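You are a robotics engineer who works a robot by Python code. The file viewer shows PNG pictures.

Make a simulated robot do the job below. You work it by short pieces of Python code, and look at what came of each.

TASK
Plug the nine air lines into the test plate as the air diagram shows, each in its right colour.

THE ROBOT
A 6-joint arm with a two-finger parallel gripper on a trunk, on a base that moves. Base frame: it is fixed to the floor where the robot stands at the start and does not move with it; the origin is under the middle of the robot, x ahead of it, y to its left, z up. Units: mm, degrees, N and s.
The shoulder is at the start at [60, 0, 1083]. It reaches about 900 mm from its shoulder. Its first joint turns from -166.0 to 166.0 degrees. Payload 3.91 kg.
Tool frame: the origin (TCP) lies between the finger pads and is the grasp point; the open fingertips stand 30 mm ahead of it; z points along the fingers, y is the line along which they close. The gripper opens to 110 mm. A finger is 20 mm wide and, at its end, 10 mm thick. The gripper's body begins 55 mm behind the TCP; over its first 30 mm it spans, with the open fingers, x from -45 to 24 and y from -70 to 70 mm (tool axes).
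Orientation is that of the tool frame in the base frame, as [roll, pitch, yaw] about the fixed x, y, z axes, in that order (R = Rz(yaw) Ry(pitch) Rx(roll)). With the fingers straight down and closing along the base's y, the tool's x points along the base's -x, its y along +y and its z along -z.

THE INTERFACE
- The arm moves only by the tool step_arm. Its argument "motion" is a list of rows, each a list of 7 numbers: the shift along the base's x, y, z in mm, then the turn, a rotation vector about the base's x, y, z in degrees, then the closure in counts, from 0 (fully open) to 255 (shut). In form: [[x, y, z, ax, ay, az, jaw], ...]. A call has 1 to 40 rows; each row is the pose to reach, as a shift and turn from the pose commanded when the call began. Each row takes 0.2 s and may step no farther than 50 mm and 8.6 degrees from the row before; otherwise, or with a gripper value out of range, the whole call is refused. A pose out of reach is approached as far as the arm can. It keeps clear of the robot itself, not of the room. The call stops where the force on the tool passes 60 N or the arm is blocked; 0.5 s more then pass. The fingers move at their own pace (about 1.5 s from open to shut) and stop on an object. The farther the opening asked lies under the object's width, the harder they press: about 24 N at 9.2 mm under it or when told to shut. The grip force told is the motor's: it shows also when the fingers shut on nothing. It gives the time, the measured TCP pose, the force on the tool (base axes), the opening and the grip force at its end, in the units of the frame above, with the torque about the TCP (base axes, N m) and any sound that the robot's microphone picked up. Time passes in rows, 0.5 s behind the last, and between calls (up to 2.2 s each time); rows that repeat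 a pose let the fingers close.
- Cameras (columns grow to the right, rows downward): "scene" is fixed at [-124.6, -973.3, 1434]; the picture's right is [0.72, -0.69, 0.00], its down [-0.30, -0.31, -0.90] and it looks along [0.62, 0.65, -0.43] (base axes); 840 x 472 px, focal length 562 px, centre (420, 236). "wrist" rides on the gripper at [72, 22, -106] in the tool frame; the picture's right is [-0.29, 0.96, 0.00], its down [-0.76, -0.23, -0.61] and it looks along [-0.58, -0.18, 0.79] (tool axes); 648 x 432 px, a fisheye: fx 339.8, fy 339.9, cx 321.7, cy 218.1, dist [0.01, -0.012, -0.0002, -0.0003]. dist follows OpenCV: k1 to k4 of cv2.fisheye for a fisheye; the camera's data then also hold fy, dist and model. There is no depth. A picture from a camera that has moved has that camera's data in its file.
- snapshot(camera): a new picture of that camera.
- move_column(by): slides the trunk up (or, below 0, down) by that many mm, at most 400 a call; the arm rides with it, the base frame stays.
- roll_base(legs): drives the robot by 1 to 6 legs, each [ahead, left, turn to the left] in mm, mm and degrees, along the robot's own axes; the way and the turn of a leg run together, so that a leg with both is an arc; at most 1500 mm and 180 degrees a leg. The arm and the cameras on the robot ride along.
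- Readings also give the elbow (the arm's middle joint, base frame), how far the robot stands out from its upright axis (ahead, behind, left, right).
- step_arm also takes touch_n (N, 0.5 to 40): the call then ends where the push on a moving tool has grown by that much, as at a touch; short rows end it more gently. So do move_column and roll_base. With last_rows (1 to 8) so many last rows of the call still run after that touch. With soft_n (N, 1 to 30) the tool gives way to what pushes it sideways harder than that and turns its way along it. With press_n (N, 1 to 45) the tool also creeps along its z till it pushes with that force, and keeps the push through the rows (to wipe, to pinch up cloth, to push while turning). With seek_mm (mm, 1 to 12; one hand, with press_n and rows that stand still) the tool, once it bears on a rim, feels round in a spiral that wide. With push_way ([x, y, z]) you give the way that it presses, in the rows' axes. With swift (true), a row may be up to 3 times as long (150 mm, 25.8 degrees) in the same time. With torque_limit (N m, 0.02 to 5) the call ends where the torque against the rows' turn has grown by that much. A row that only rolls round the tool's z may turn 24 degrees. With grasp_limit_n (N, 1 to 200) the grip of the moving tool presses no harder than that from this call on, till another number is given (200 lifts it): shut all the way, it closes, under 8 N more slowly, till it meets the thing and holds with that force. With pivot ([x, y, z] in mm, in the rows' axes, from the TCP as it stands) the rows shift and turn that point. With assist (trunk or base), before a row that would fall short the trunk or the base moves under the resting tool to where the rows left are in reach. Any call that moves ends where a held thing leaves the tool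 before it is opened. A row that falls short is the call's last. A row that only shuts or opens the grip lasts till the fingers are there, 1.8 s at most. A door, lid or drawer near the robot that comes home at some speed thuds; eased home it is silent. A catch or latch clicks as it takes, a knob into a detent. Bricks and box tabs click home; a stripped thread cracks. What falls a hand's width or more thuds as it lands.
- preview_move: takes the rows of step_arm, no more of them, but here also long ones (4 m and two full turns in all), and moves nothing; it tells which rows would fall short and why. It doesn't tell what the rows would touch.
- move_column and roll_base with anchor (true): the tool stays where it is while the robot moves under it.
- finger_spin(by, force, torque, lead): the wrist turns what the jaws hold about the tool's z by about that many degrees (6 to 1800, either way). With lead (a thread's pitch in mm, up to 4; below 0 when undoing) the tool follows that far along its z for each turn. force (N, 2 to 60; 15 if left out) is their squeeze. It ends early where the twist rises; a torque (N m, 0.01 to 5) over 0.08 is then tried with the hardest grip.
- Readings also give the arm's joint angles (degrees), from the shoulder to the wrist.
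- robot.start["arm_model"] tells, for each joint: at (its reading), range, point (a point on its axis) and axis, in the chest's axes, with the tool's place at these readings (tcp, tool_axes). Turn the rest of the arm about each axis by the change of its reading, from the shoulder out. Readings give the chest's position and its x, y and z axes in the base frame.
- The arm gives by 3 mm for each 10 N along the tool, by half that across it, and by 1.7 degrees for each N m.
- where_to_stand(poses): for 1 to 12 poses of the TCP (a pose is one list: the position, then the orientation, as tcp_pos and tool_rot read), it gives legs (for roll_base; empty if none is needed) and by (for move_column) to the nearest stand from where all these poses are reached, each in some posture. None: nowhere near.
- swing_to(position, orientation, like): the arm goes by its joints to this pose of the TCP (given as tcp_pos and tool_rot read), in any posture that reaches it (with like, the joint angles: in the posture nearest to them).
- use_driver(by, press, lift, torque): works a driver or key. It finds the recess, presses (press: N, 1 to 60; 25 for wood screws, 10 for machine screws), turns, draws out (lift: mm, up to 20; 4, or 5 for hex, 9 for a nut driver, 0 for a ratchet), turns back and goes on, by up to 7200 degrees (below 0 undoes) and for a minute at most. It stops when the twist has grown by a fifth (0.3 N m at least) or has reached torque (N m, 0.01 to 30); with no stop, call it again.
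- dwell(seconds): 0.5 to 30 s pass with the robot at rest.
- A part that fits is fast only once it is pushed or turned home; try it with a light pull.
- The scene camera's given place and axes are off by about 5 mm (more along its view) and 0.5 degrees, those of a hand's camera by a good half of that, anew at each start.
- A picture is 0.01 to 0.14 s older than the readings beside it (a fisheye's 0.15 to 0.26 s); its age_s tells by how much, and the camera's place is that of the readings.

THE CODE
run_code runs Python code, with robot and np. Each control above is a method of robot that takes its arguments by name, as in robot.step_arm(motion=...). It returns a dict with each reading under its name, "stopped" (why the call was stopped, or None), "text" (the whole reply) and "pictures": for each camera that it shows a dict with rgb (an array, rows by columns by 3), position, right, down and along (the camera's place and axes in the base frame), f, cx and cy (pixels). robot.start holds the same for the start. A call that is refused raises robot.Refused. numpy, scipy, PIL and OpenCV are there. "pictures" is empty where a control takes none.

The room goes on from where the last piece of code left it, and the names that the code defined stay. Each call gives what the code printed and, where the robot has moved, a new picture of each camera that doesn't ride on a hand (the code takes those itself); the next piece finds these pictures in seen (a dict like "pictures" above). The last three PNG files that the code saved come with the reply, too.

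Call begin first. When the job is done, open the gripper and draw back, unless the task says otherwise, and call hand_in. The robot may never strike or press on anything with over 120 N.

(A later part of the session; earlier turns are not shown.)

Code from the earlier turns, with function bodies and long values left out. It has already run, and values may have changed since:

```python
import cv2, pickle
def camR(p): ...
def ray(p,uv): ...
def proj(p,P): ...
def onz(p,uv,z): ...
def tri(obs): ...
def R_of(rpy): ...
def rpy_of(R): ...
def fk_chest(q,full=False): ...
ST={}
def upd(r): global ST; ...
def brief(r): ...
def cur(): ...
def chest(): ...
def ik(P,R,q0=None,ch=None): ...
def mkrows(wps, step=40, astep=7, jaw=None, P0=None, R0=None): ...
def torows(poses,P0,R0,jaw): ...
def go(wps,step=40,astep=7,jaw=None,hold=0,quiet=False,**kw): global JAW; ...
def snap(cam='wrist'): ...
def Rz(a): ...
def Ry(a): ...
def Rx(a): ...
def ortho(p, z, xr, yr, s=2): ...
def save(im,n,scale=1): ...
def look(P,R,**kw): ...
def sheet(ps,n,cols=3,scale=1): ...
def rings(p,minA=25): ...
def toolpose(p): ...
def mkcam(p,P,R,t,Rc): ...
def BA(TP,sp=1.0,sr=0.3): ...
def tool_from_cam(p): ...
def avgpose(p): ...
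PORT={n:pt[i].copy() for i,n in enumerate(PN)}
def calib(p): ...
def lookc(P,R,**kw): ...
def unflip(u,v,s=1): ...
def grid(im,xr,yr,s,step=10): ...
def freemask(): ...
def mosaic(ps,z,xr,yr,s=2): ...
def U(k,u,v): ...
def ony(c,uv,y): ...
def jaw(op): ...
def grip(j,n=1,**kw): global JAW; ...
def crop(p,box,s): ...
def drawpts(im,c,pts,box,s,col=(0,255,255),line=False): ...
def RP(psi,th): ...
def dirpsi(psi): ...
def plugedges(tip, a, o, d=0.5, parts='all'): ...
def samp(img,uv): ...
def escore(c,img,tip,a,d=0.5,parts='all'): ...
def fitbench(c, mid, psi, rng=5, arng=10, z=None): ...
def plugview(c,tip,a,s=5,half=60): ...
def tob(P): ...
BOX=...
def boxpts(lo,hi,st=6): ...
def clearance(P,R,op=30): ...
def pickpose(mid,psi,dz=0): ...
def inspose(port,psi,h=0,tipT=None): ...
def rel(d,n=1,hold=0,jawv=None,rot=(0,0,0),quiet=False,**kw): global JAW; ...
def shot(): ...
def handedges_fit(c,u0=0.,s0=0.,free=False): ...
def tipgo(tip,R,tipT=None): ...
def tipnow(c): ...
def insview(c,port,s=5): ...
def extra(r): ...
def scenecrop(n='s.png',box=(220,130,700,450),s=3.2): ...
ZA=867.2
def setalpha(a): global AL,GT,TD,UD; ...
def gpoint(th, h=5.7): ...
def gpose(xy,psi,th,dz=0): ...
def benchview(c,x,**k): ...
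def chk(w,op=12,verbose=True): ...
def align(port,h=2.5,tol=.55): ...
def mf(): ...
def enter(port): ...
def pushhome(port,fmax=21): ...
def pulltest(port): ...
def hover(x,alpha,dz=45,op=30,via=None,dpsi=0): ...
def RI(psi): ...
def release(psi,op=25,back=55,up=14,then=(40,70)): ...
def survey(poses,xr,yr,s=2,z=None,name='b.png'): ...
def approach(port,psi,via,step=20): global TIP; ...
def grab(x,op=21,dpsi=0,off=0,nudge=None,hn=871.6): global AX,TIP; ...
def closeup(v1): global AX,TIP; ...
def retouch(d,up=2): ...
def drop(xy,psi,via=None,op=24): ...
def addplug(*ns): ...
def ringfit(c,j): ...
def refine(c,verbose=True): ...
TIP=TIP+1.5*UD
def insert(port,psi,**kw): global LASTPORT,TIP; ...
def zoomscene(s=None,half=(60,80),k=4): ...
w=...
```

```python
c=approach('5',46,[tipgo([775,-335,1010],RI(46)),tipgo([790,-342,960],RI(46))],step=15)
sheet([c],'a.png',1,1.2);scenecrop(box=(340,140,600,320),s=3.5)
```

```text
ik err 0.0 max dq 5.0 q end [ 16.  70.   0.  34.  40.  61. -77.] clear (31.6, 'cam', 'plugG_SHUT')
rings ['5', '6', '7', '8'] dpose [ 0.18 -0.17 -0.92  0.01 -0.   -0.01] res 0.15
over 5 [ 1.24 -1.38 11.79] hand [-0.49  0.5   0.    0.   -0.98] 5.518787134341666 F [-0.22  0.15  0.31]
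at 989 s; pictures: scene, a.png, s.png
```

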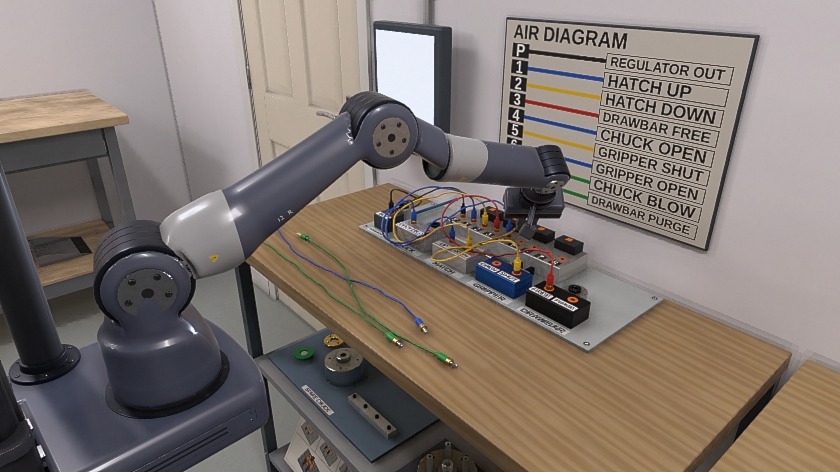

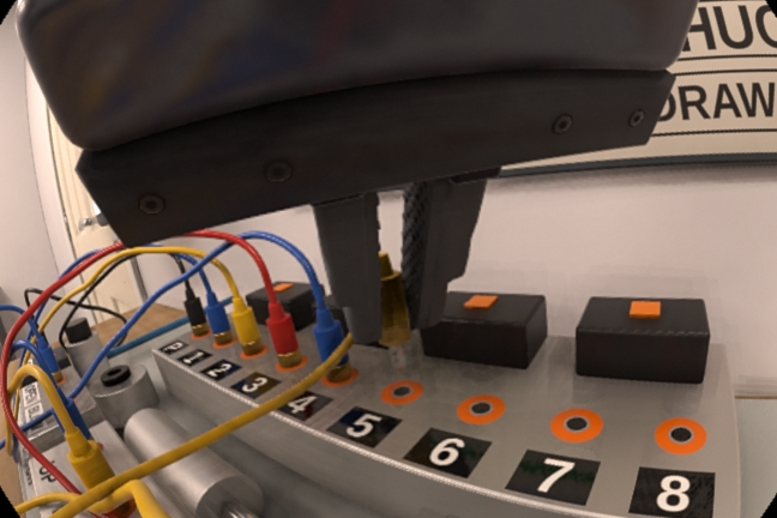

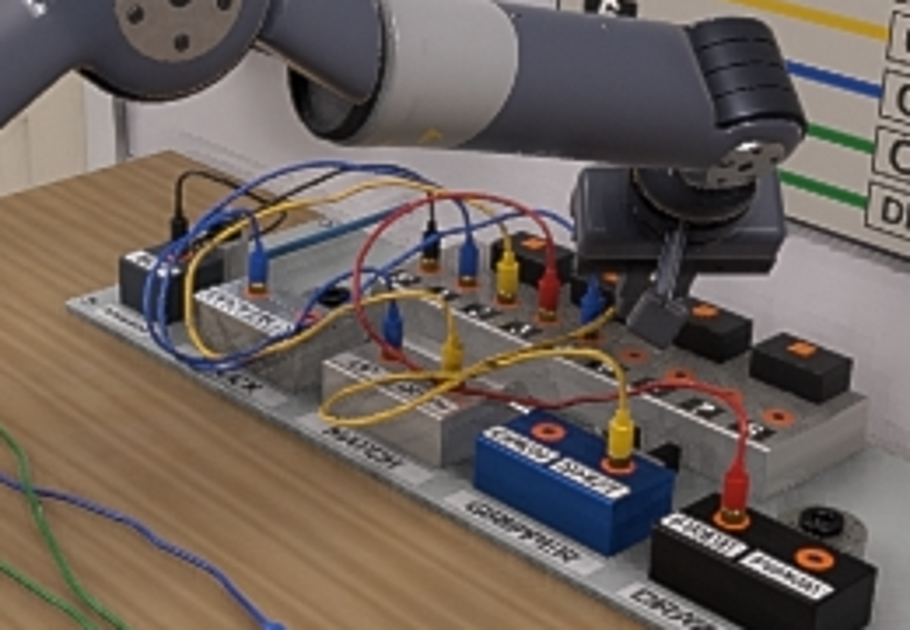

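```python
for n in('G_SHUT','D_FREE','H_UP','H_DOWN','OUT','C_OPEN'):
    b=tob(PORT[n]);BOX['plug'+n]=([b[0]-7,b[1]-7,904],[b[0]+7,b[1]+7,940]);BOX['tube'+n]=([b[0]-4,b[1]-4,904],[b[0]+4,b[1]+4,965])
for psi in(20,35,46,55,60,65):
    P,R=tipgo(PORT['5']+[0,0,-12.5],RI(psi));print(psi,clearance(P,R,24),ik(P,R))
```

```text
20 [(14.2, 'body', 'tubeH_DOWN'), (15.5, 'fing', 'plug4'), (23.7, 'upper', 'tubeG_SHUT')] (array([ 11.63,  63.46,   0.  ,  52.61,  37.03,  34.  , -57.29]), np.float64(4.594395314398794e-12))
35 [(-1.6, 'cam', 'tubeG_SHUT'), (7.6, 'cam', 'plugG_SHUT'), (22.9, 'fing', 'plug4')] (array([ 14.45,  67.68,   0.  ,  43.82,  41.14,  47.9 , -72.21]), np.float64(4.794741544985904e-13))
46 [(-2.0, 'cam', 'tubeG_SHUT'), (9.1, 'cam', 'plugG_SHUT'), (19.2, 'fing', 'valves')] (array([ 15.92,  72.3 ,   0.  ,  34.21,  41.19,  59.42, -79.16]), np.float64(5.00380706966747e-13))
55 [(3.2, 'cam', 'tubeG_SHUT'), (12.8, 'cam', 'tubeD_FREE'), (15.3, 'fing', 'valves')] (array([ 16.73,  77.57,   0.  ,  23.26,  40.51,  69.94, -83.03]), np.float64(3.108460916457948e-13))
60 [(11.5, 'cam', 'tubeD_FREE'), (12.9, 'fing', 'valves'), (14.1, 'cam', 'tubeG_SHUT')] (array([ 17.03,  81.64,   0.  ,  14.82,  40.06,  76.67, -84.25]), np.float64(1.6386246674244985e-13))
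65 [(9.6, 'cam', 'tubeD_FREE'), (10.5, 'fing', 'valves'), (17.0, 'upper', 'tubeG_SHUT')] (array([ 17.22,  87.81,   0.  ,   2.  ,  39.72,  84.99, -83.96]), np.float64(0.5072848720539888))
at 989 s; pictures: none, as the robot has not moved
```

```python
TIP[1]=.55
w=[tipgo(PORT['5']+[0,0,30],RI(46)),tipgo(PORT['5']+[0,0,30],RI(59))]
c=approach('5',59,w,step=12)
sheet([c],'b.png',1,1.1)
insert('5',59,op=23,back=26,up=34,then=(15,90))
w=[([640,-400,1130],RP(25,-15))]
if chk(w,30): go(w,quiet=True)
B1=refine(lookc([700,-360,1090],RP(0,-5),jaw=0),False)
sheet([B1],'c.png',1,1.6)
```

```text
ik err 0.0 max dq 7.0 q end [ 17.  79.   0.  16.  40.  77. -82.] clear (25.0, 'cam', 'tubeG_SHUT')
rings ['5', '6', '7', '8'] dpose [-0.02 -0.19 -0.35  0.01  0.   -0.  ] res 0.16
over 5 [ 1.44  0.71 11.91] hand [-0.56  0.53  0.    0.   -0.3 ] 5.703647172231755 F [-0.03  0.07 -0.49]
aligned [ 0.3  -0.14  3.05] F [0.1, -0.7, 0.4]
t 1000.3 tcp [782.5, -352.2, 945.5] [-179.5, 40.0, -120.8] F [0.6, -1.6, -3.0] T [-0.07, 0.02, 0.0] open 11.6 gf 24.1 q [17.0, 79.7, 0.0, 17.7, 40.2, 75.0, -84.2] STOP stopped in row 14: the force on the tool changed by as much as was asked; the commanded pose now lies on the row's line, as far along as the tool got
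entered [ 0.36 -0.15 -5.29] [ 0.85 -0.09 -2.96]
   [  0.56  -0.2  -12.6 ] [-0.65  0.73 11.07] ['heard: snap']
pushed [  0.54  -0.2  -12.64] [-2.6  -0.29 14.64] snap
pull [  0.38  -0.26 -12.57] [ 0.37 -0.19 -5.98]
t 1014.5 tcp [782.8, -353.1, 937.8] [-179.7, 39.8, -120.8] F [-0.2, 0.1, -0.9] T [0.01, -0.01, -0.05] open 23.5 gf 0.1 q [17.0, 80.3, 0.0, 17.7, 39.9, 74.7, -84.5]  
ik err 0.0 max dq 12.0 q end [ 16.  41.   0.  52.  10.  76. -43.] clear (74.3, 'body', 'board')
at 1025 s; pictures: scene, b.png, a.png, c.png
```

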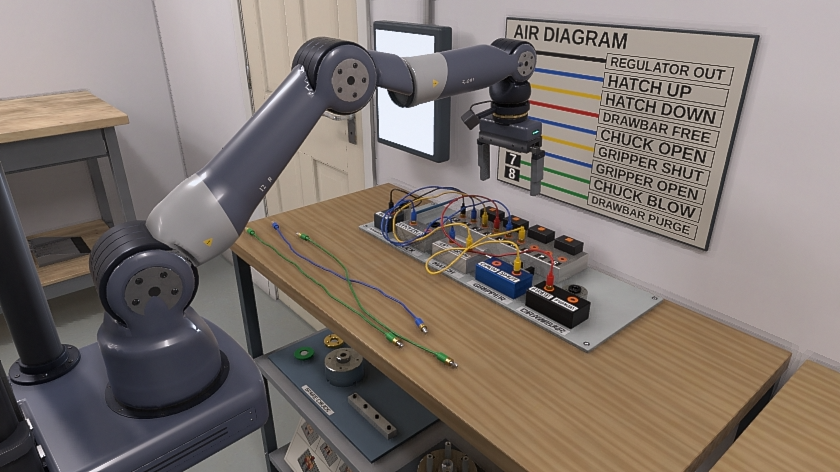

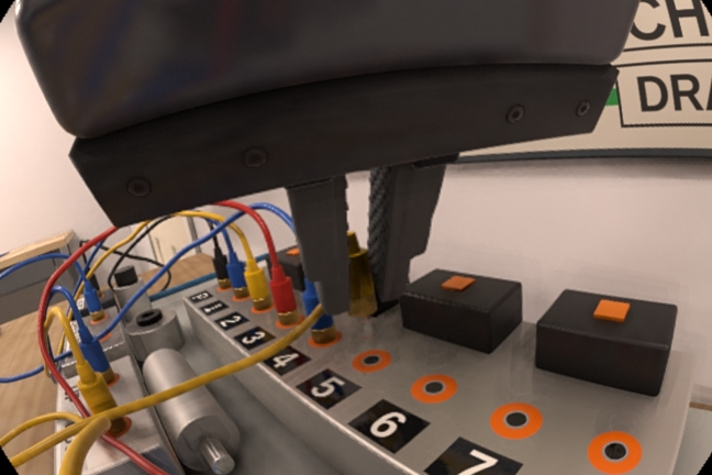

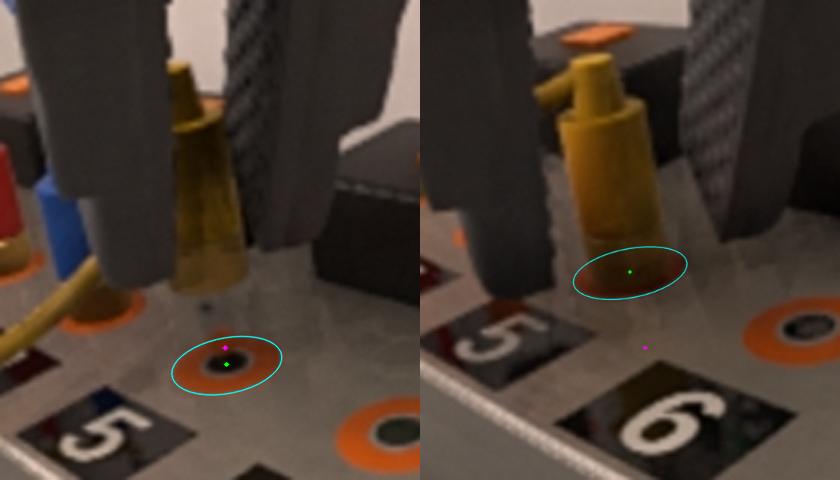

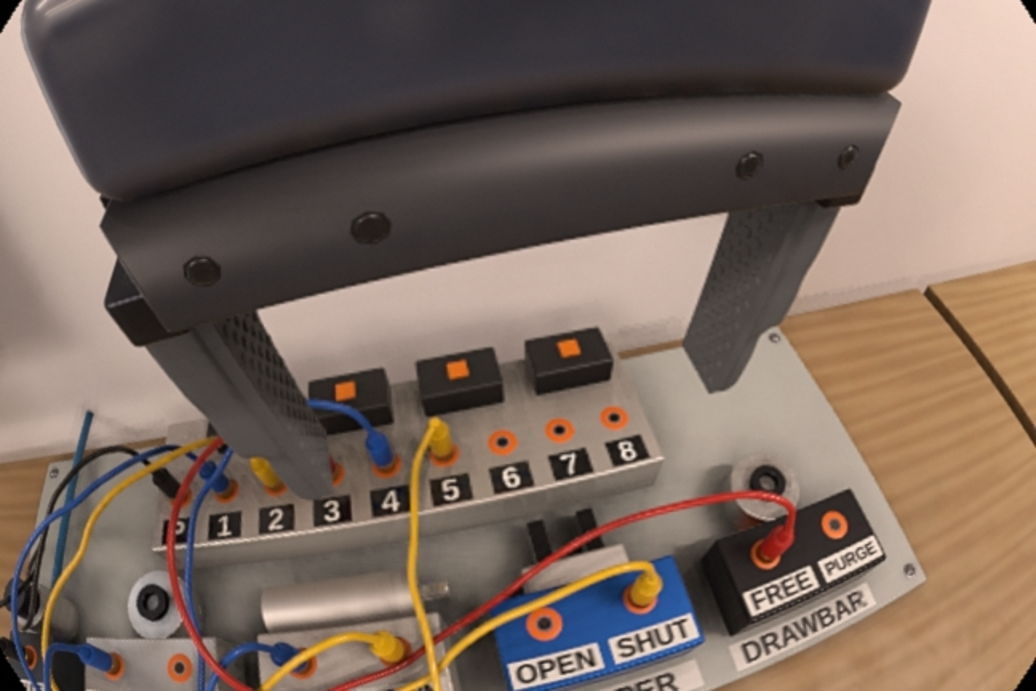

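```python
A=survey([([470,-380,1080],RP(0,0)),([420,-440,1020],RP(0,0))],(340,700),(-700,0),1.5,name='c.png')
x,s=fitbench(A[1],(417,-467),92);print(x,s)
c,x2=hover(x,50,via=[([420,-460,1000],RP(55,15))])
c=grab(x2)
drop((535,-630),92,via=[tipgo([470,-540,980],RP(88,40)),tipgo([540,-630,950],RP(90,40))])
A=survey([([470,-560,1060],RP(10,0)),([460,-300,1080],RP(0,0)),([460,20,1060],RP(-20,0))],(340,700),(-720,260),1.6)
```

```text
[ 417.08 -464.73   93.89] 5.563232203254768
ik err 0.0 max dq 6.0 q end [  9.  37.   0. 111. -65.  44. -49.] clear (65.7, 'fing', 'bench')
hover fit [ 416.63 -464.48   90.78] 6.044245153273928
clear [(20.7, 'fing', 'bench'), (44.1, 'body', 'bench'), (65.2, 'upper', 'bench')]
touch at [ 417.77 -461.99  866.31] [0.14 0.99 1.48] True
t 1042.9 tcp [417.4, -448.4, 889.7] [180.0, -40.0, -89.0] F [-0.5, 0.1, 0.2] T [0.01, -0.01, 0.0] open 11.7 gf 24.3 q [8.4, 44.8, 0.0, 108.7, -68.6, 42.9, -40.2]  
in hand [0.93 0.73 0.   0.   0.04] 6.428146049002022 open 11.7
ik err 0.0 max dq 6.0 q end [ 25.  57.   0.  75. -57.  43. -75.] clear (28.7, 'fing', 'bench')
down at [ 534.98 -626.22  866.19] True
t 1056.4 tcp [533.6, -614.9, 891.2] [180.0, -40.0, -88.5] F [-0.3, 0.4, -0.2] T [-0.01, 0.01, -0.01] open 23.9 gf 0.0 q [24.9, 58.0, 0.0, 75.3, -57.8, 42.8, -73.6]
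at 1069 s; pictures: scene, c.png, a.png, b.png
```

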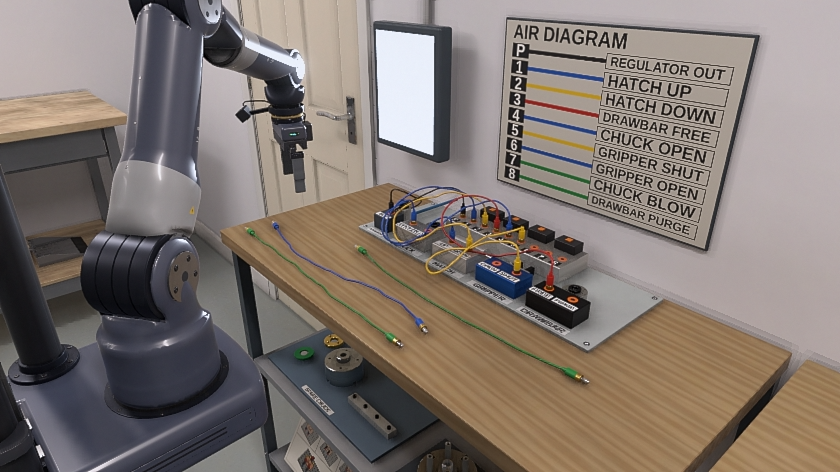

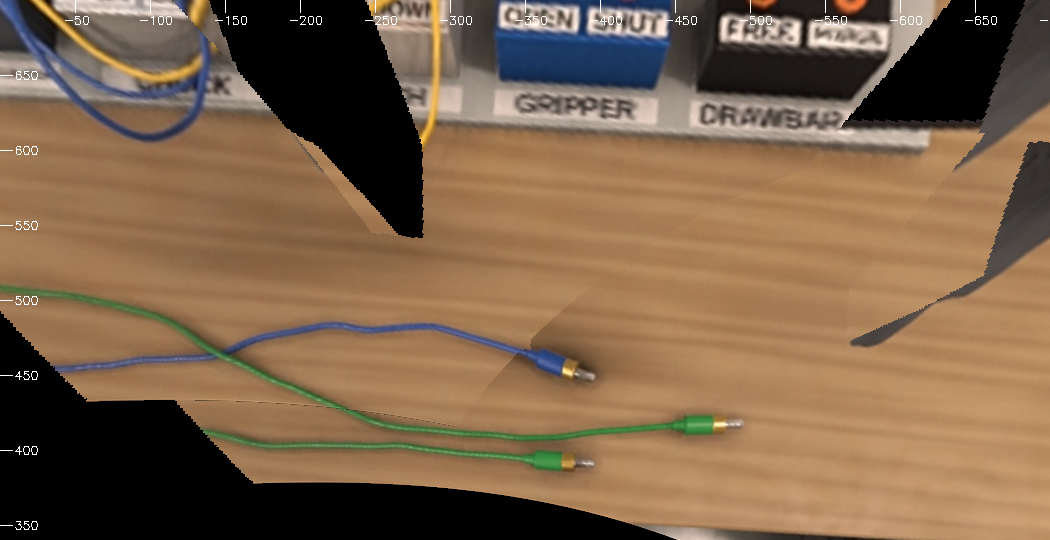

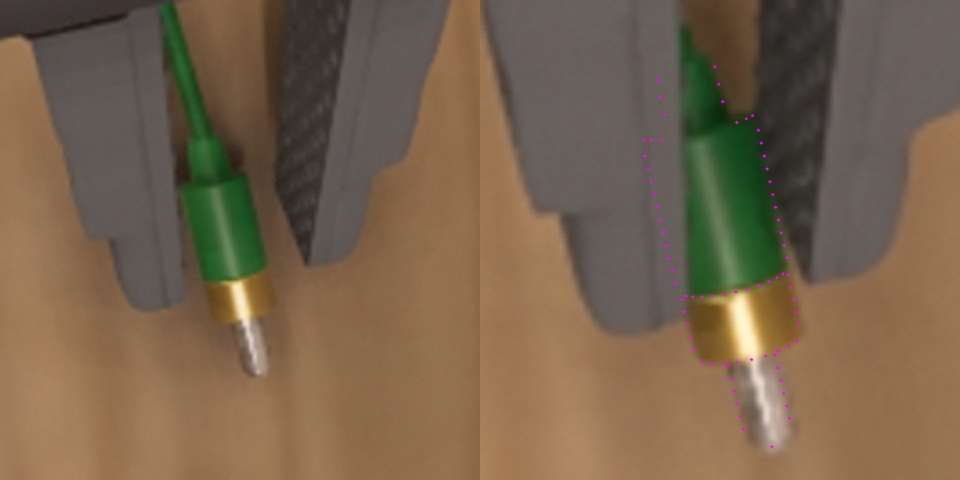

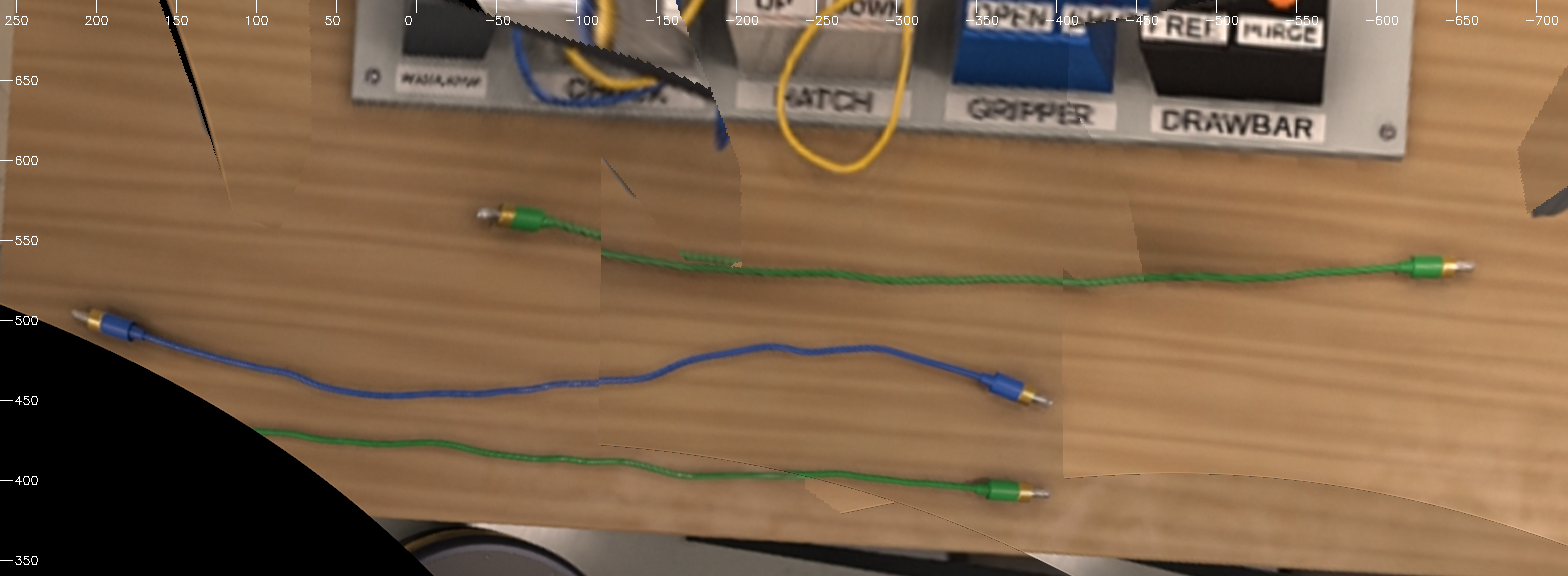

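```python
go([([430,-280,1130],RP(0,0))],hold=2,quiet=True)
r=upd(robot.roll_base(legs=[[0,-170,0]]));print(r['text'])
c=refine(lookc([680,-430,1090],RP(0,0)))
c2=refine(lookc([620,-400,1060],RP(0,-25)))
sheet([c,c2],'a.png',2,1.3)
setalpha(45)
for psi in(10,20,30,40):
    P,R=inspose('G_OPEN',psi,-12.5);print(psi,clearance(P,R,24),ik(P,R))
setalpha(40)
for n in '678':
  for psi in(50,60,65,70):
    P,R=inspose(n,psi,-12.5);print(n,psi,clearance(P,R,23),ik(P,R)[0].round())
```

```text
time: 1073.3
tcp_pos: [431.3, -449.3, 1127.7]
tool_rot: [179.9, 0.2, 179.9]
contact_force: [-1.1, 0.1, -0.3]
ft_torque: [0.0, -0.03, 0.0]
opening: 109.9
grasp_force: 0.1
joint angles: [2.5, 13.0, 0.0, 91.2, 0.3, 75.7, -2.3]
elbow: [114.1, -438.5, 1445.3]
trunk travel left (down, up): [-523.0, 67.0]
robot x, y, heading: [0.2, -432.7, -0.0]
stands out: [476.0, 296.0, 296.0, 296.0]
chest position: [0.3, -434.7, 1083.2]
chest axes: [[1.0, 0.0, -0.0004], [0.0, 1.0, -0.0008], [0.0004, 0.0008, 1.0]]
rings ['G_OPEN'] dpose [-0.12 -0.45 -0.09 -0.02  0.01  0.  ] res 0.04
rings ['G_OPEN'] dpose [-0.39  0.03 -0.27 -0.    0.02  0.  ] res 0.04
10 [(13.3, 'fing', 'plugG_SHUT'), (16.9, 'fing', 'tubeG_SHUT'), (22.8, 'fing', 'front')] (array([ -5.75,  47.48,   0.  ,  89.66, -54.87,  -3.66,  51.79]), np.float64(4.569641365466178e-12))
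20 [(9.8, 'fing', 'plugG_SHUT'), (13.7, 'fing', 'tubeG_SHUT'), (22.8, 'fing', 'front')] (array([  -2.17,   48.03,    0.  ,   88.48,   90.61,   12.49, -103.44]), np.float64(2.169432898223355e-12))
30 [(4.9, 'fing', 'plugG_SHUT'), (9.0, 'fing', 'tubeG_SHUT'), (22.8, 'fing', 'front')] (array([   1.1 ,   49.23,    0.  ,   85.84,   79.13,   21.82, -101.42]), np.float64(8.267292916414207e-12))
40 [(0.3, 'fing', 'plugG_SHUT'), (3.5, 'fing', 'tubeG_SHUT'), (19.4, 'body', 'tubeD_FREE')] (array([   3.86,   51.06,    0.  ,   81.86,   70.84,   31.24, -102.1 ]), np.float64(3.4356144778092754e-13))
6 50 [(-2.8, 'cam', 'tubeD_FREE'), (4.3, 'cam', 'plugD_FREE'), (10.1, 'upper', 'tubeG_SHUT')] [  5.  69.   0.  41.  42.  52. -76.]
6 60 [(-2.2, 'cam', 'tubeD_FREE'), (3.9, 'cam', 'plugD_FREE'), (14.1, 'fing', 'valves')] [  6.  74.   0.  31.  41.  63. -81.]
6 65 [(7.6, 'cam', 'plugD_FREE'), (8.7, 'cam', 'tubeD_FREE'), (11.8, 'fing', 'valves')] [  6.  77.   0.  25.  41.  69. -83.]
6 70 [(9.2, 'fing', 'valves'), (19.3, 'cam', 'plugD_FREE'), (20.9, 'body', 'tubeG_SHUT')] [  7.  80.   0.  17.  40.  75. -85.]
7 50 [(-2.0, 'cam', 'tubeD_FREE'), (8.4, 'cam', 'plugD_FREE'), (8.9, 'body', 'tubeG_SHUT')] [  8.  69.   0.  40.  42.  55. -78.]
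7 60 [(10.5, 'cam', 'tubeD_FREE'), (14.2, 'fing', 'valves'), (19.1, 'cam', 'plugD_FREE')] [  9.  74.   0.  30.  41.  66. -83.]
7 65 [(11.8, 'fing', 'valves'), (18.0, 'upper', 'tubeD_FREE'), (22.1, 'cam', 'tubeD_FREE')] [  9.  77.   0.  24.  41.  72. -85.]
7 70 [(9.3, 'fing', 'valves'), (23.1, 'upper', 'tubeD_FREE'), (24.7, 'fing', 'manifold')] [ 10.  81.   0.  15.  40.  78. -86.]
8 50 [(10.2, 'upper', 'tubeD_FREE'), (16.4, 'cam', 'tubeD_FREE'), (24.0, 'fing', 'valves')] [ 11.  70.   0.  39.  42.  57. -80.]
8 60 [(16.6, 'body', 'tubeD_FREE'), (17.5, 'upper', 'tubeD_FREE'), (20.1, 'fing', 'valves')] [ 12.  75.   0.  28.  41.  68. -85.]
8 65 [(16.9, 'body', 'tubeD_FREE'), (18.4, 'fing', 'valves'), (24.7, 'fing', 'manifold')] [ 12.  79.   0.  21.  41.  75. -87.]
8 70 [(16.9, 'fing', 'valves'), (20.8, 'body', 'tubeD_FREE'), (24.7, 'fing', 'manifold')] [ 13.  83.   0.  11.  40.  82. -87.]
at 1079 s; pictures: scene, a.png
```

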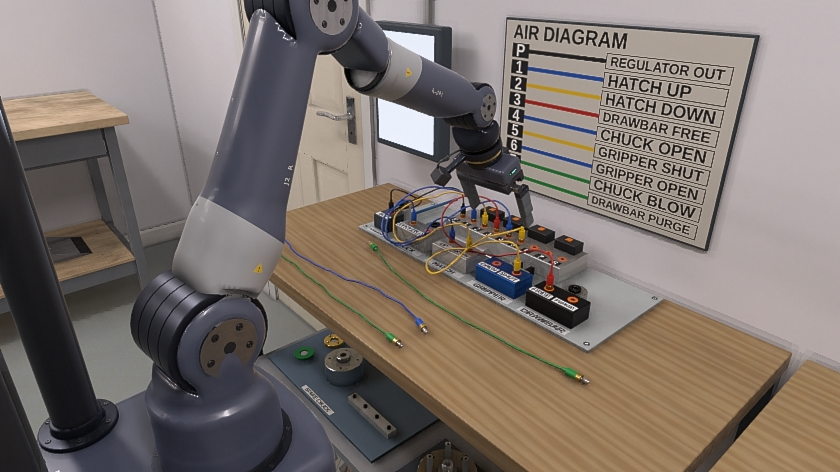

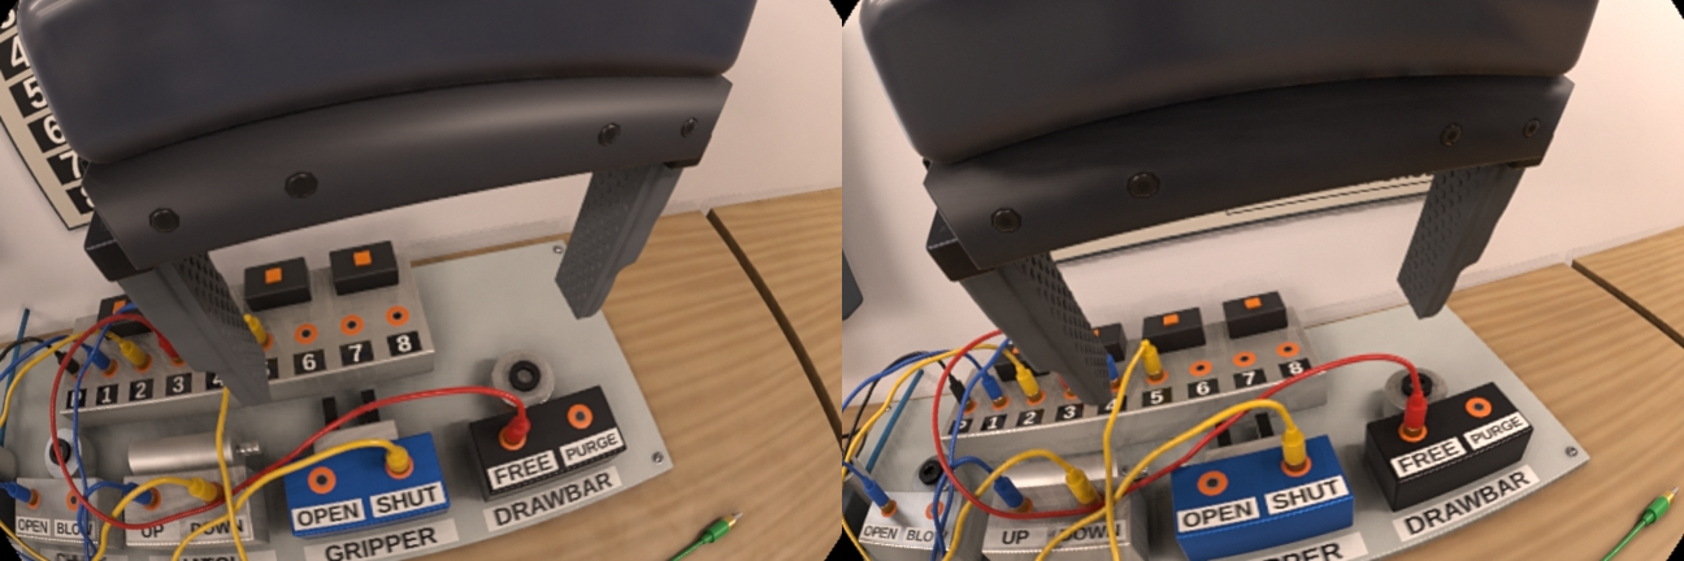

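```python
x,s=fitbench(A[1],(458,-368),72);print(x,s)
c,x2=hover(x,40,via=[([480,-380,1070],RP(40,10))])
c=grab(x2)
c=approach('G_OPEN',22,[tipgo([470,-390,970],RP(72,40)),tipgo([510,-390,1010],RP(50,-10)),tipgo([570,-385,980],RI(30)),tipgo([635,-375,925],RI(24))],step=15)
sheet([c],'b.png',1,1.2);scenecrop(box=(330,150,600,340),s=3)
```

```text
[ 458.45 -368.35   66.01] 5.506254396079708
ik err 0.0 max dq 5.0 q end [-26.  56.   0.  75. -30.  91. -29.] clear (62.6, 'fing', 'bench')
hover fit [ 458.23 -367.41   67.98] 6.860676517497761
clear [(17.6, 'fing', 'bench'), (29.3, 'body', 'bench'), (46.3, 'upper', 'bench')]
touch at [ 458.78 -367.02  866.29] [-0.24 -0.08  0.07] True
t 1092.4 tcp [463.6, -351.3, 887.3] [179.7, -50.4, -111.6] F [-0.6, 0.3, 3.4] T [-0.02, 0.04, -0.02] open 11.4 gf 23.5 q [-26.3, 61.3, 0.0, 75.1, -31.0, 86.0, -27.7]  
in hand [-0.11  0.59  0.    0.    0.47] 7.190953418803462 open 11.8
ik err 0.0 max dq 14.0 q end [ -2.  45.   0.  85.  47.  17. -62.] clear (18.0, 'fing', 'tubeG_SHUT')
rings ['7', '8', 'G_OPEN'] dpose [-0.65 -0.43  0.01 -0.01 -0.   -0.03] res 0.16
over G_OPEN [-0.63 -1.82 13.94] hand [0.09 0.92 0.   0.   1.26] 6.5632037836798975 F [ 0.11 -0.5  -0.46]
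at 1104 s; pictures: scene, a.png, b.png, s.png
```

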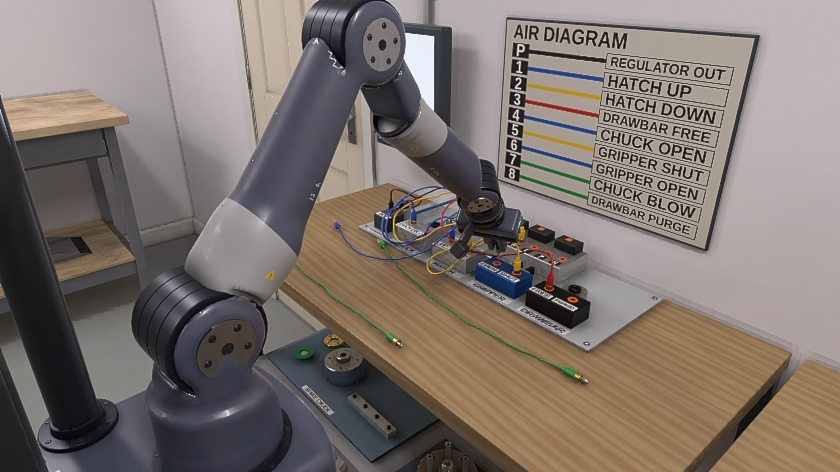

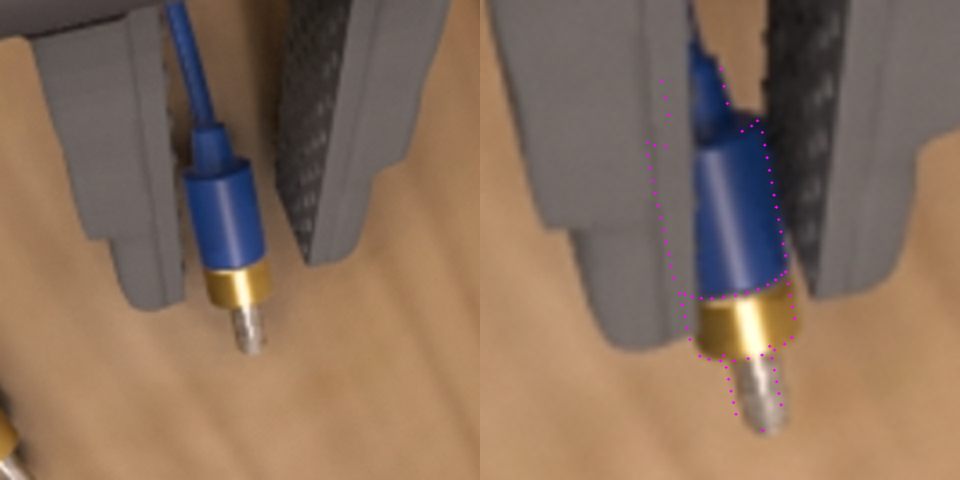

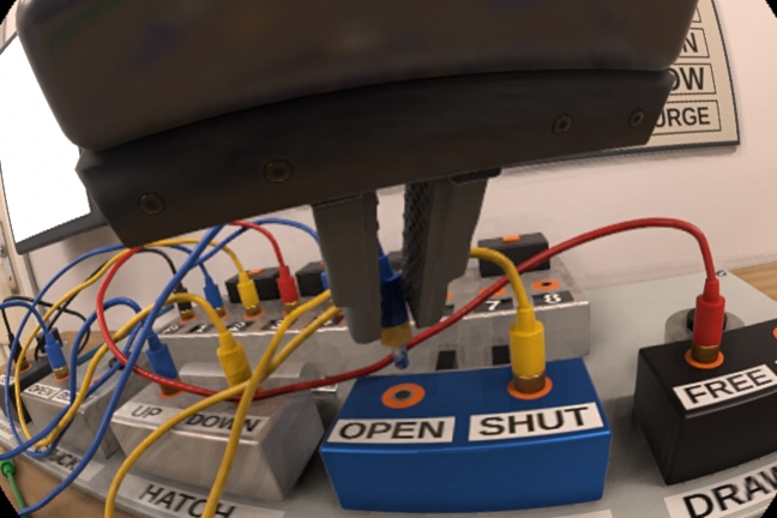

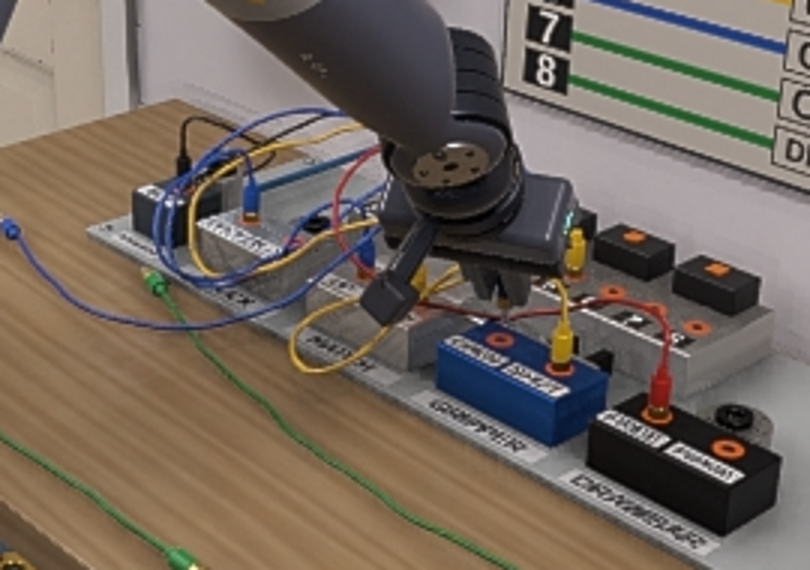

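```python
insert('G_OPEN',22,op=23,back=45,up=25,then=(28,85))
w=[([520,-380,1110],RP(10,-15))]
if chk(w,30): go(w,quiet=True)
B1=refine(lookc([600,-250,1110],RP(0,0),jaw=0),False)
A=survey([([490,20,1060],RP(-20,0))],(400,700),(-200,250),1.5,name='c.png')
sheet([B1,A[0]],'b.png',2,1.3)
```

```text
aligned [0.21 0.25 2.44] F [-0.2, -0.1, -0.8]
t 1113.3 tcp [658.2, -367.9, 951.3] [-179.9, 40.6, -157.8] F [-0.5, 0.6, 0.1] T [-0.03, 0.03, -0.01] open 11.5 gf 24.3 q [-2.0, 46.6, 0.0, 85.2, 54.2, 15.7, -68.7] STOP stopped in row 7: the force on the tool changed by as much as was asked; the commanded pose now lies on the row's line, as far along as the tool got
entered [ 0.16  0.53 -0.08] [ 0.51 -0.36 -0.34]
rim, retry
aligned [0.06 0.02 2.56] F [0.4, 0.1, -0.1]
t 1118.7 tcp [660.3, -367.6, 952.0] [-179.9, 40.6, -157.8] F [-0.1, 0.2, 0.2] T [-0.01, 0.03, 0.0] open 11.5 gf 23.5 q [-2.0, 46.7, 0.0, 84.9, 53.6, 15.9, -68.0] STOP stopped in row 7: the force on the tool changed by as much as was asked; the commanded pose now lies on the row's line, as far along as the tool got
entered [ 0.31 -0.14  0.69] [-0.03 -0.32  0.28]
rim, retry
aligned [0.41 0.35 1.84] F [-0.5, 0.5, 0.1]
t 1125.9 tcp [657.3, -368.6, 946.2] [-179.8, 40.6, -157.7] F [-0.7, 1.1, -2.5] T [0.02, 0.05, 0.01] open 11.5 gf 23.6 q [-1.9, 47.0, 0.0, 85.5, 56.5, 15.3, -71.1] STOP stopped in row 11: the force on the tool changed by as much as was asked; the commanded pose now lies on the row's line, as far along as the tool got
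entered [ 0.9   0.69 -4.73] [-0.27  0.46 -2.71]
   [  0.64   0.47 -10.88] [-1.86  0.81  9.9 ] ['heard: snap']
pushed [  0.6    0.67 -12.12] [-3.43 -1.14 15.34] snap
pull [  0.64   0.39 -12.02] [ 2.48 -1.91 -8.06]
t 1141.9 tcp [658.8, -367.4, 939.1] [-179.8, 40.3, -157.8] F [-0.1, 0.0, -0.9] T [-0.01, -0.04, 0.01] open 22.7 gf 0.1 q [-2.0, 48.0, 0.0, 85.3, 58.2, 14.9, -72.9]  
ik err 0.0 max dq 19.0 q end [-6. 20.  0. 87.  1. 58. -4.] clear (123.8, 'fing', 'tubeG_SHUT')
at 1156 s; pictures: scene, a.png, c.png, b.png
```

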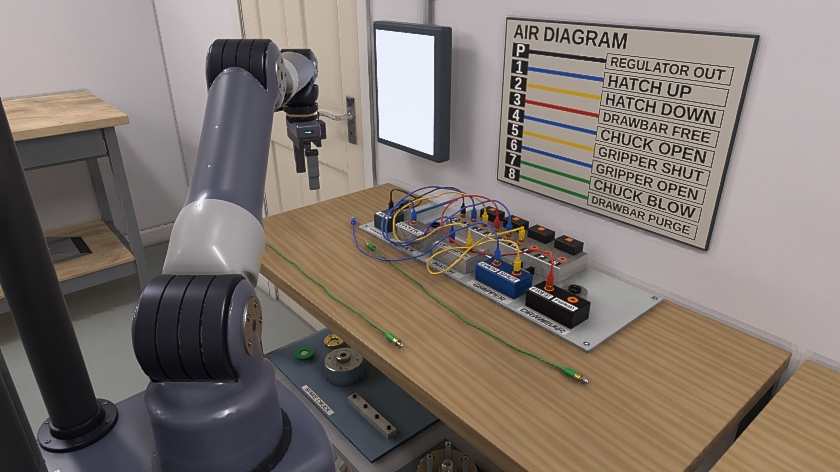

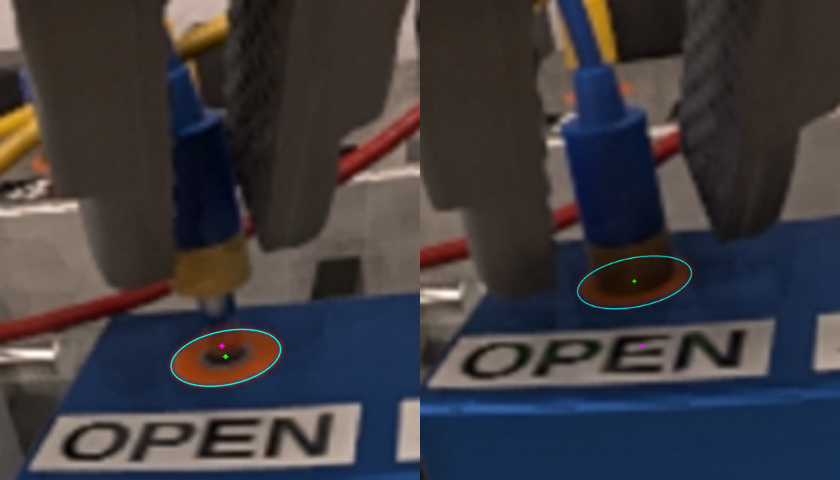

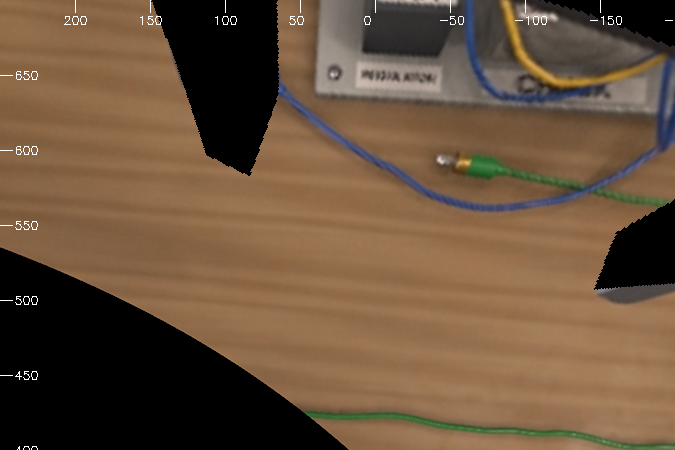

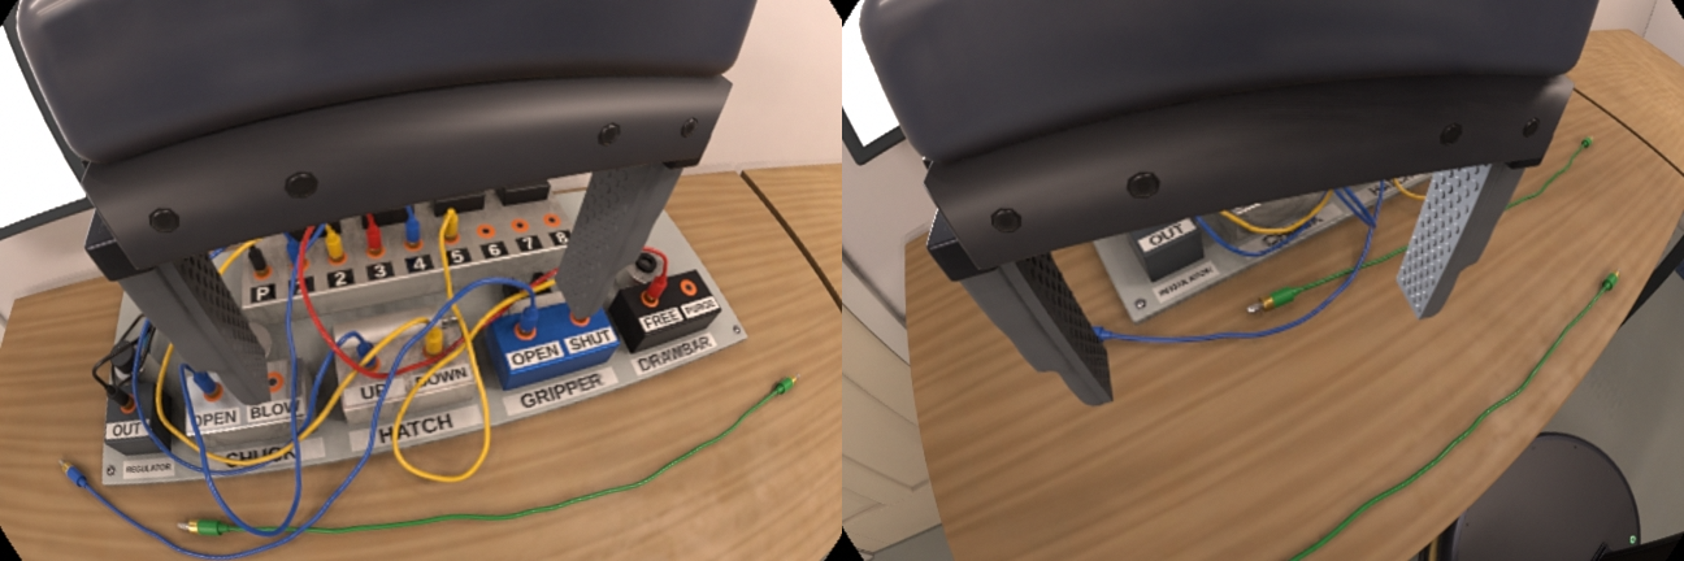

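```python
c=refine(lookc([590,60,1010],RP(-30,-5),jaw=0),False)
g=onz(B1,unflip(77,476,1.3),ZA);print(g)
x,s=fitbench(c,g,-135,rng=7.5,arng=15);print(x,s)
setalpha(40)
for dp in(0,-10):
    P,R=pickpose(x,x[2]+dp);print(dp,clearance(P,R,22),ik(P,R,[-30,60,0,60,80,30,60]))
save(benchview(c,x),'a.png',.8)
```

```text
[650.72  73.63 867.2 ]
[ 650.38   76.26 -127.19] 4.957235969307926
0 [(2.9, 'body', 'front'), (14.3, 'body', 'plugOUT'), (15.9, 'fing', 'plate')] (array([-37.54,  72.46,   0.  ,  48.8 ,  50.83,  15.1 , 120.2 ]), np.float64(3.2857612329265447e-13))
-10 [(15.1, 'fing', 'plate'), (17.6, 'fing', 'bench'), (18.0, 'body', 'front')] (array([-40.37,  71.77,   0.  ,  50.34,  13.56,   8.05, 165.  ]), np.float64(6.800760824617911e-13))
at 1158 s; pictures: scene, a.png
```

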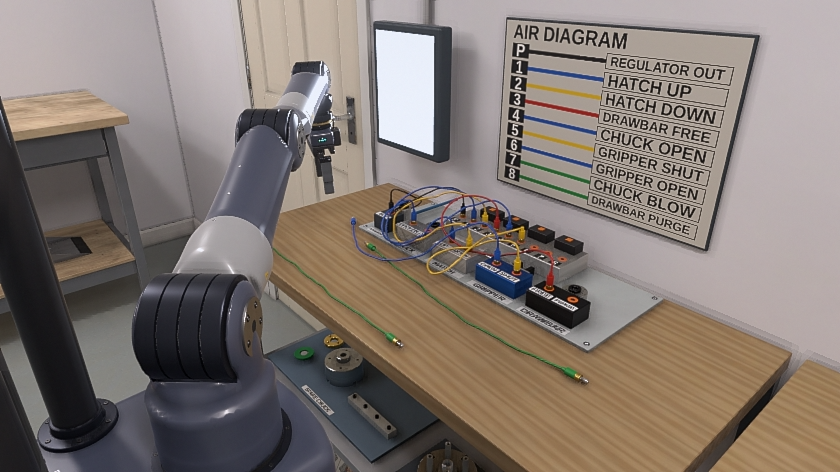

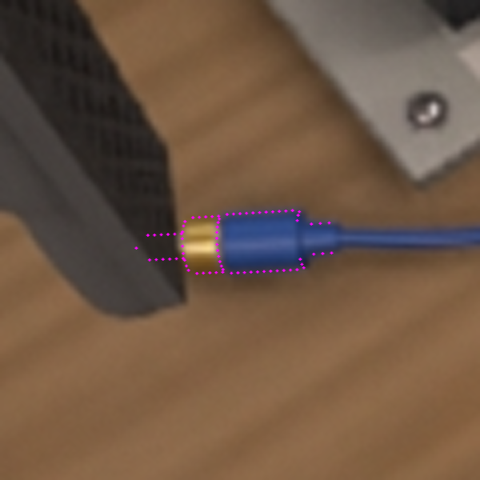

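```python
go([([480,-130,1080],RP(-40,0))],hold=2,quiet=True)
r=upd(robot.roll_base(legs=[[0,200,0]]));print(r['robot x, y, heading'],r['stopped']);upd(robot.dwell(seconds=.5))
P,R=pickpose(x,x[2]-6);print(clearance(P,R,22),ik(P,R,[-20,60,0,60,80,30,60]))
c,x2=hover(x,40,dpsi=-6,via=[([560,30,1060],RP(-95,20))])
P,R=pickpose(x2,x2[2]-7);cl=clearance(P,R,22);print(cl)
save(benchview(c,x2),'c.png',.7)
if cl[0][0]>6:
    c=grab(x2,dpsi=-7,op=22)
    w=[tipgo([560,80,915],RP(-110,48)),tipgo([440,0,920],RP(-65,40)),tipgo([340,-170,950],RP(-25,25)),tipgo([330,-380,990],RP(10,20))]
    if chk(w): go(w,step=22,astep=5,hold=4);scenecrop(box=(280,130,600,380),s=2.6)
```

```text
[-0.3, -236.7, 0.0] None
[(12.0, 'body', 'front'), (15.4, 'fing', 'plate'), (17.6, 'fing', 'bench')] (array([-21.37,  60.15,   0.  ,  77.74, 104.01,  19.9 ,  58.07]), np.float64(1.4077093703029598e-12))
ik err 0.0 max dq 12.0 q end [-21.  55.   0.  79.  91.  19.  72.] clear (30.9, 'body', 'tubeOUT')
hover fit [ 649.87   74.71 -127.47] 7.1350868748961185
[(14.5, 'body', 'front'), (14.6, 'fing', 'plate'), (17.6, 'fing', 'bench')]
clear [(14.5, 'body', 'front'), (14.6, 'fing', 'plate'), (17.6, 'fing', 'bench')]
touch at [647.43  75.   866.48] [-0.21  0.09  0.66] True
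t 1175.4 tcp [636.4, 63.6, 887.0] [-179.4, -49.8, 45.2] F [0.1, 0.1, 0.1] T [0.02, -0.01, -0.01] open 11.8 gf 24.3 q [-21.6, 59.9, 0.0, 78.1, 105.5, 19.0, 57.8]  
in hand [0.49 0.29 0.   0.   1.85] 6.419675684201471 open 11.8
ik err 0.0 max dq 7.0 q end [ 19.  24.   0.  98. -10.  76. -25.] clear (40.0, 'body', 'tubeOUT')
t 1185.8 tcp [362.1, -374.5, 1030.0] [179.6, -20.1, -170.0] F [-0.7, -0.1, -0.5] T [-0.02, -0.02, 0.0] open 11.8 gf 23.9 q [19.1, 24.4, 0.0, 97.3, -9.7, 76.4, -25.4]
at 1186 s; pictures: scene, c.png, a.png, s.png
```

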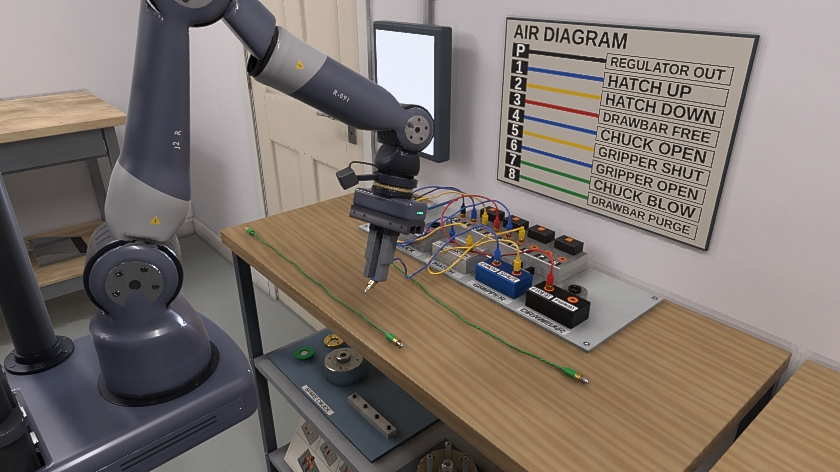

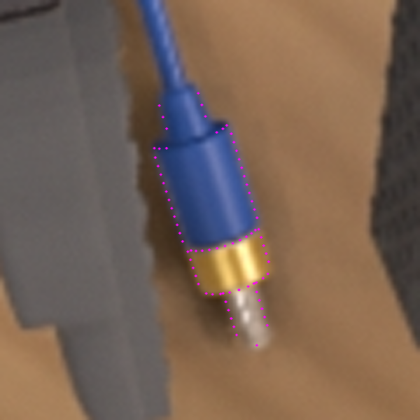

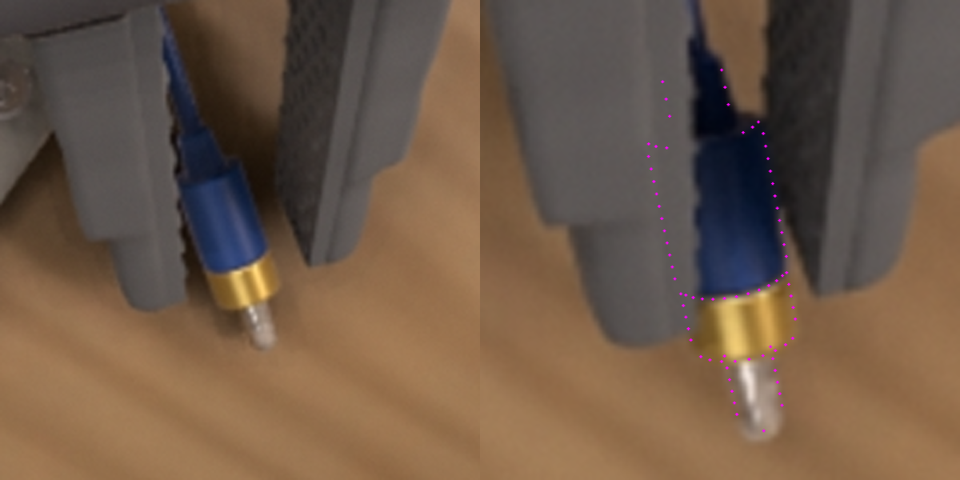

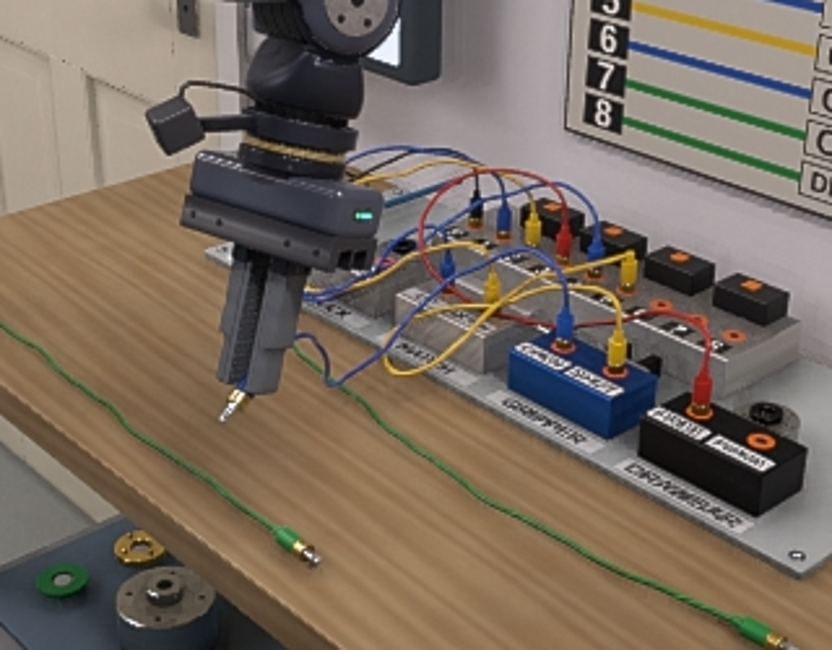

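```python
r=upd(robot.roll_base(legs=[[0,-200,0]]));print(r['robot x, y, heading'],r['stopped']);upd(robot.dwell(seconds=.5));brief(ST)
w=[tipgo([400,-580,1000],RP(50,20)),tipgo([520,-520,1015],RP(85,30)),tipgo([600,-440,1045],RP(78,0)),tipgo([670,-380,1050],RI(62))]
if chk(w):
    go(w,step=20,astep=5,hold=4);s2=snap('scene');c=shot()
    sheet([c],'a.png',1,1.1);scenecrop(box=(340,110,600,320),s=3.2)
```

```text
[2.9, -432.2, 0.1] None
t 1188.3 tcp [361.6, -573.8, 1031.5] [179.7, -20.2, -169.9] F [-0.3, -0.7, 0.3] T [0.0, -0.02, 0.0] open 11.8 gf 24.1 q [19.2, 24.4, 0.0, 97.3, -9.7, 76.4, -25.5]  
ik err 0.0 max dq 6.0 q end [  8.  43.   0.  62.  41.  66. -85.] clear (122.8, 'fing', 'tubeG_SHUT')
t 1196.5 tcp [661.9, -398.6, 1097.5] [-179.4, 40.1, -117.5] F [-0.3, 0.0, -0.5] T [0.0, -0.02, 0.01] open 11.8 gf 23.8 q [8.7, 42.9, 0.0, 61.8, 41.6, 66.1, -85.2]
at 1197 s; pictures: scene, a.png, s.png
```

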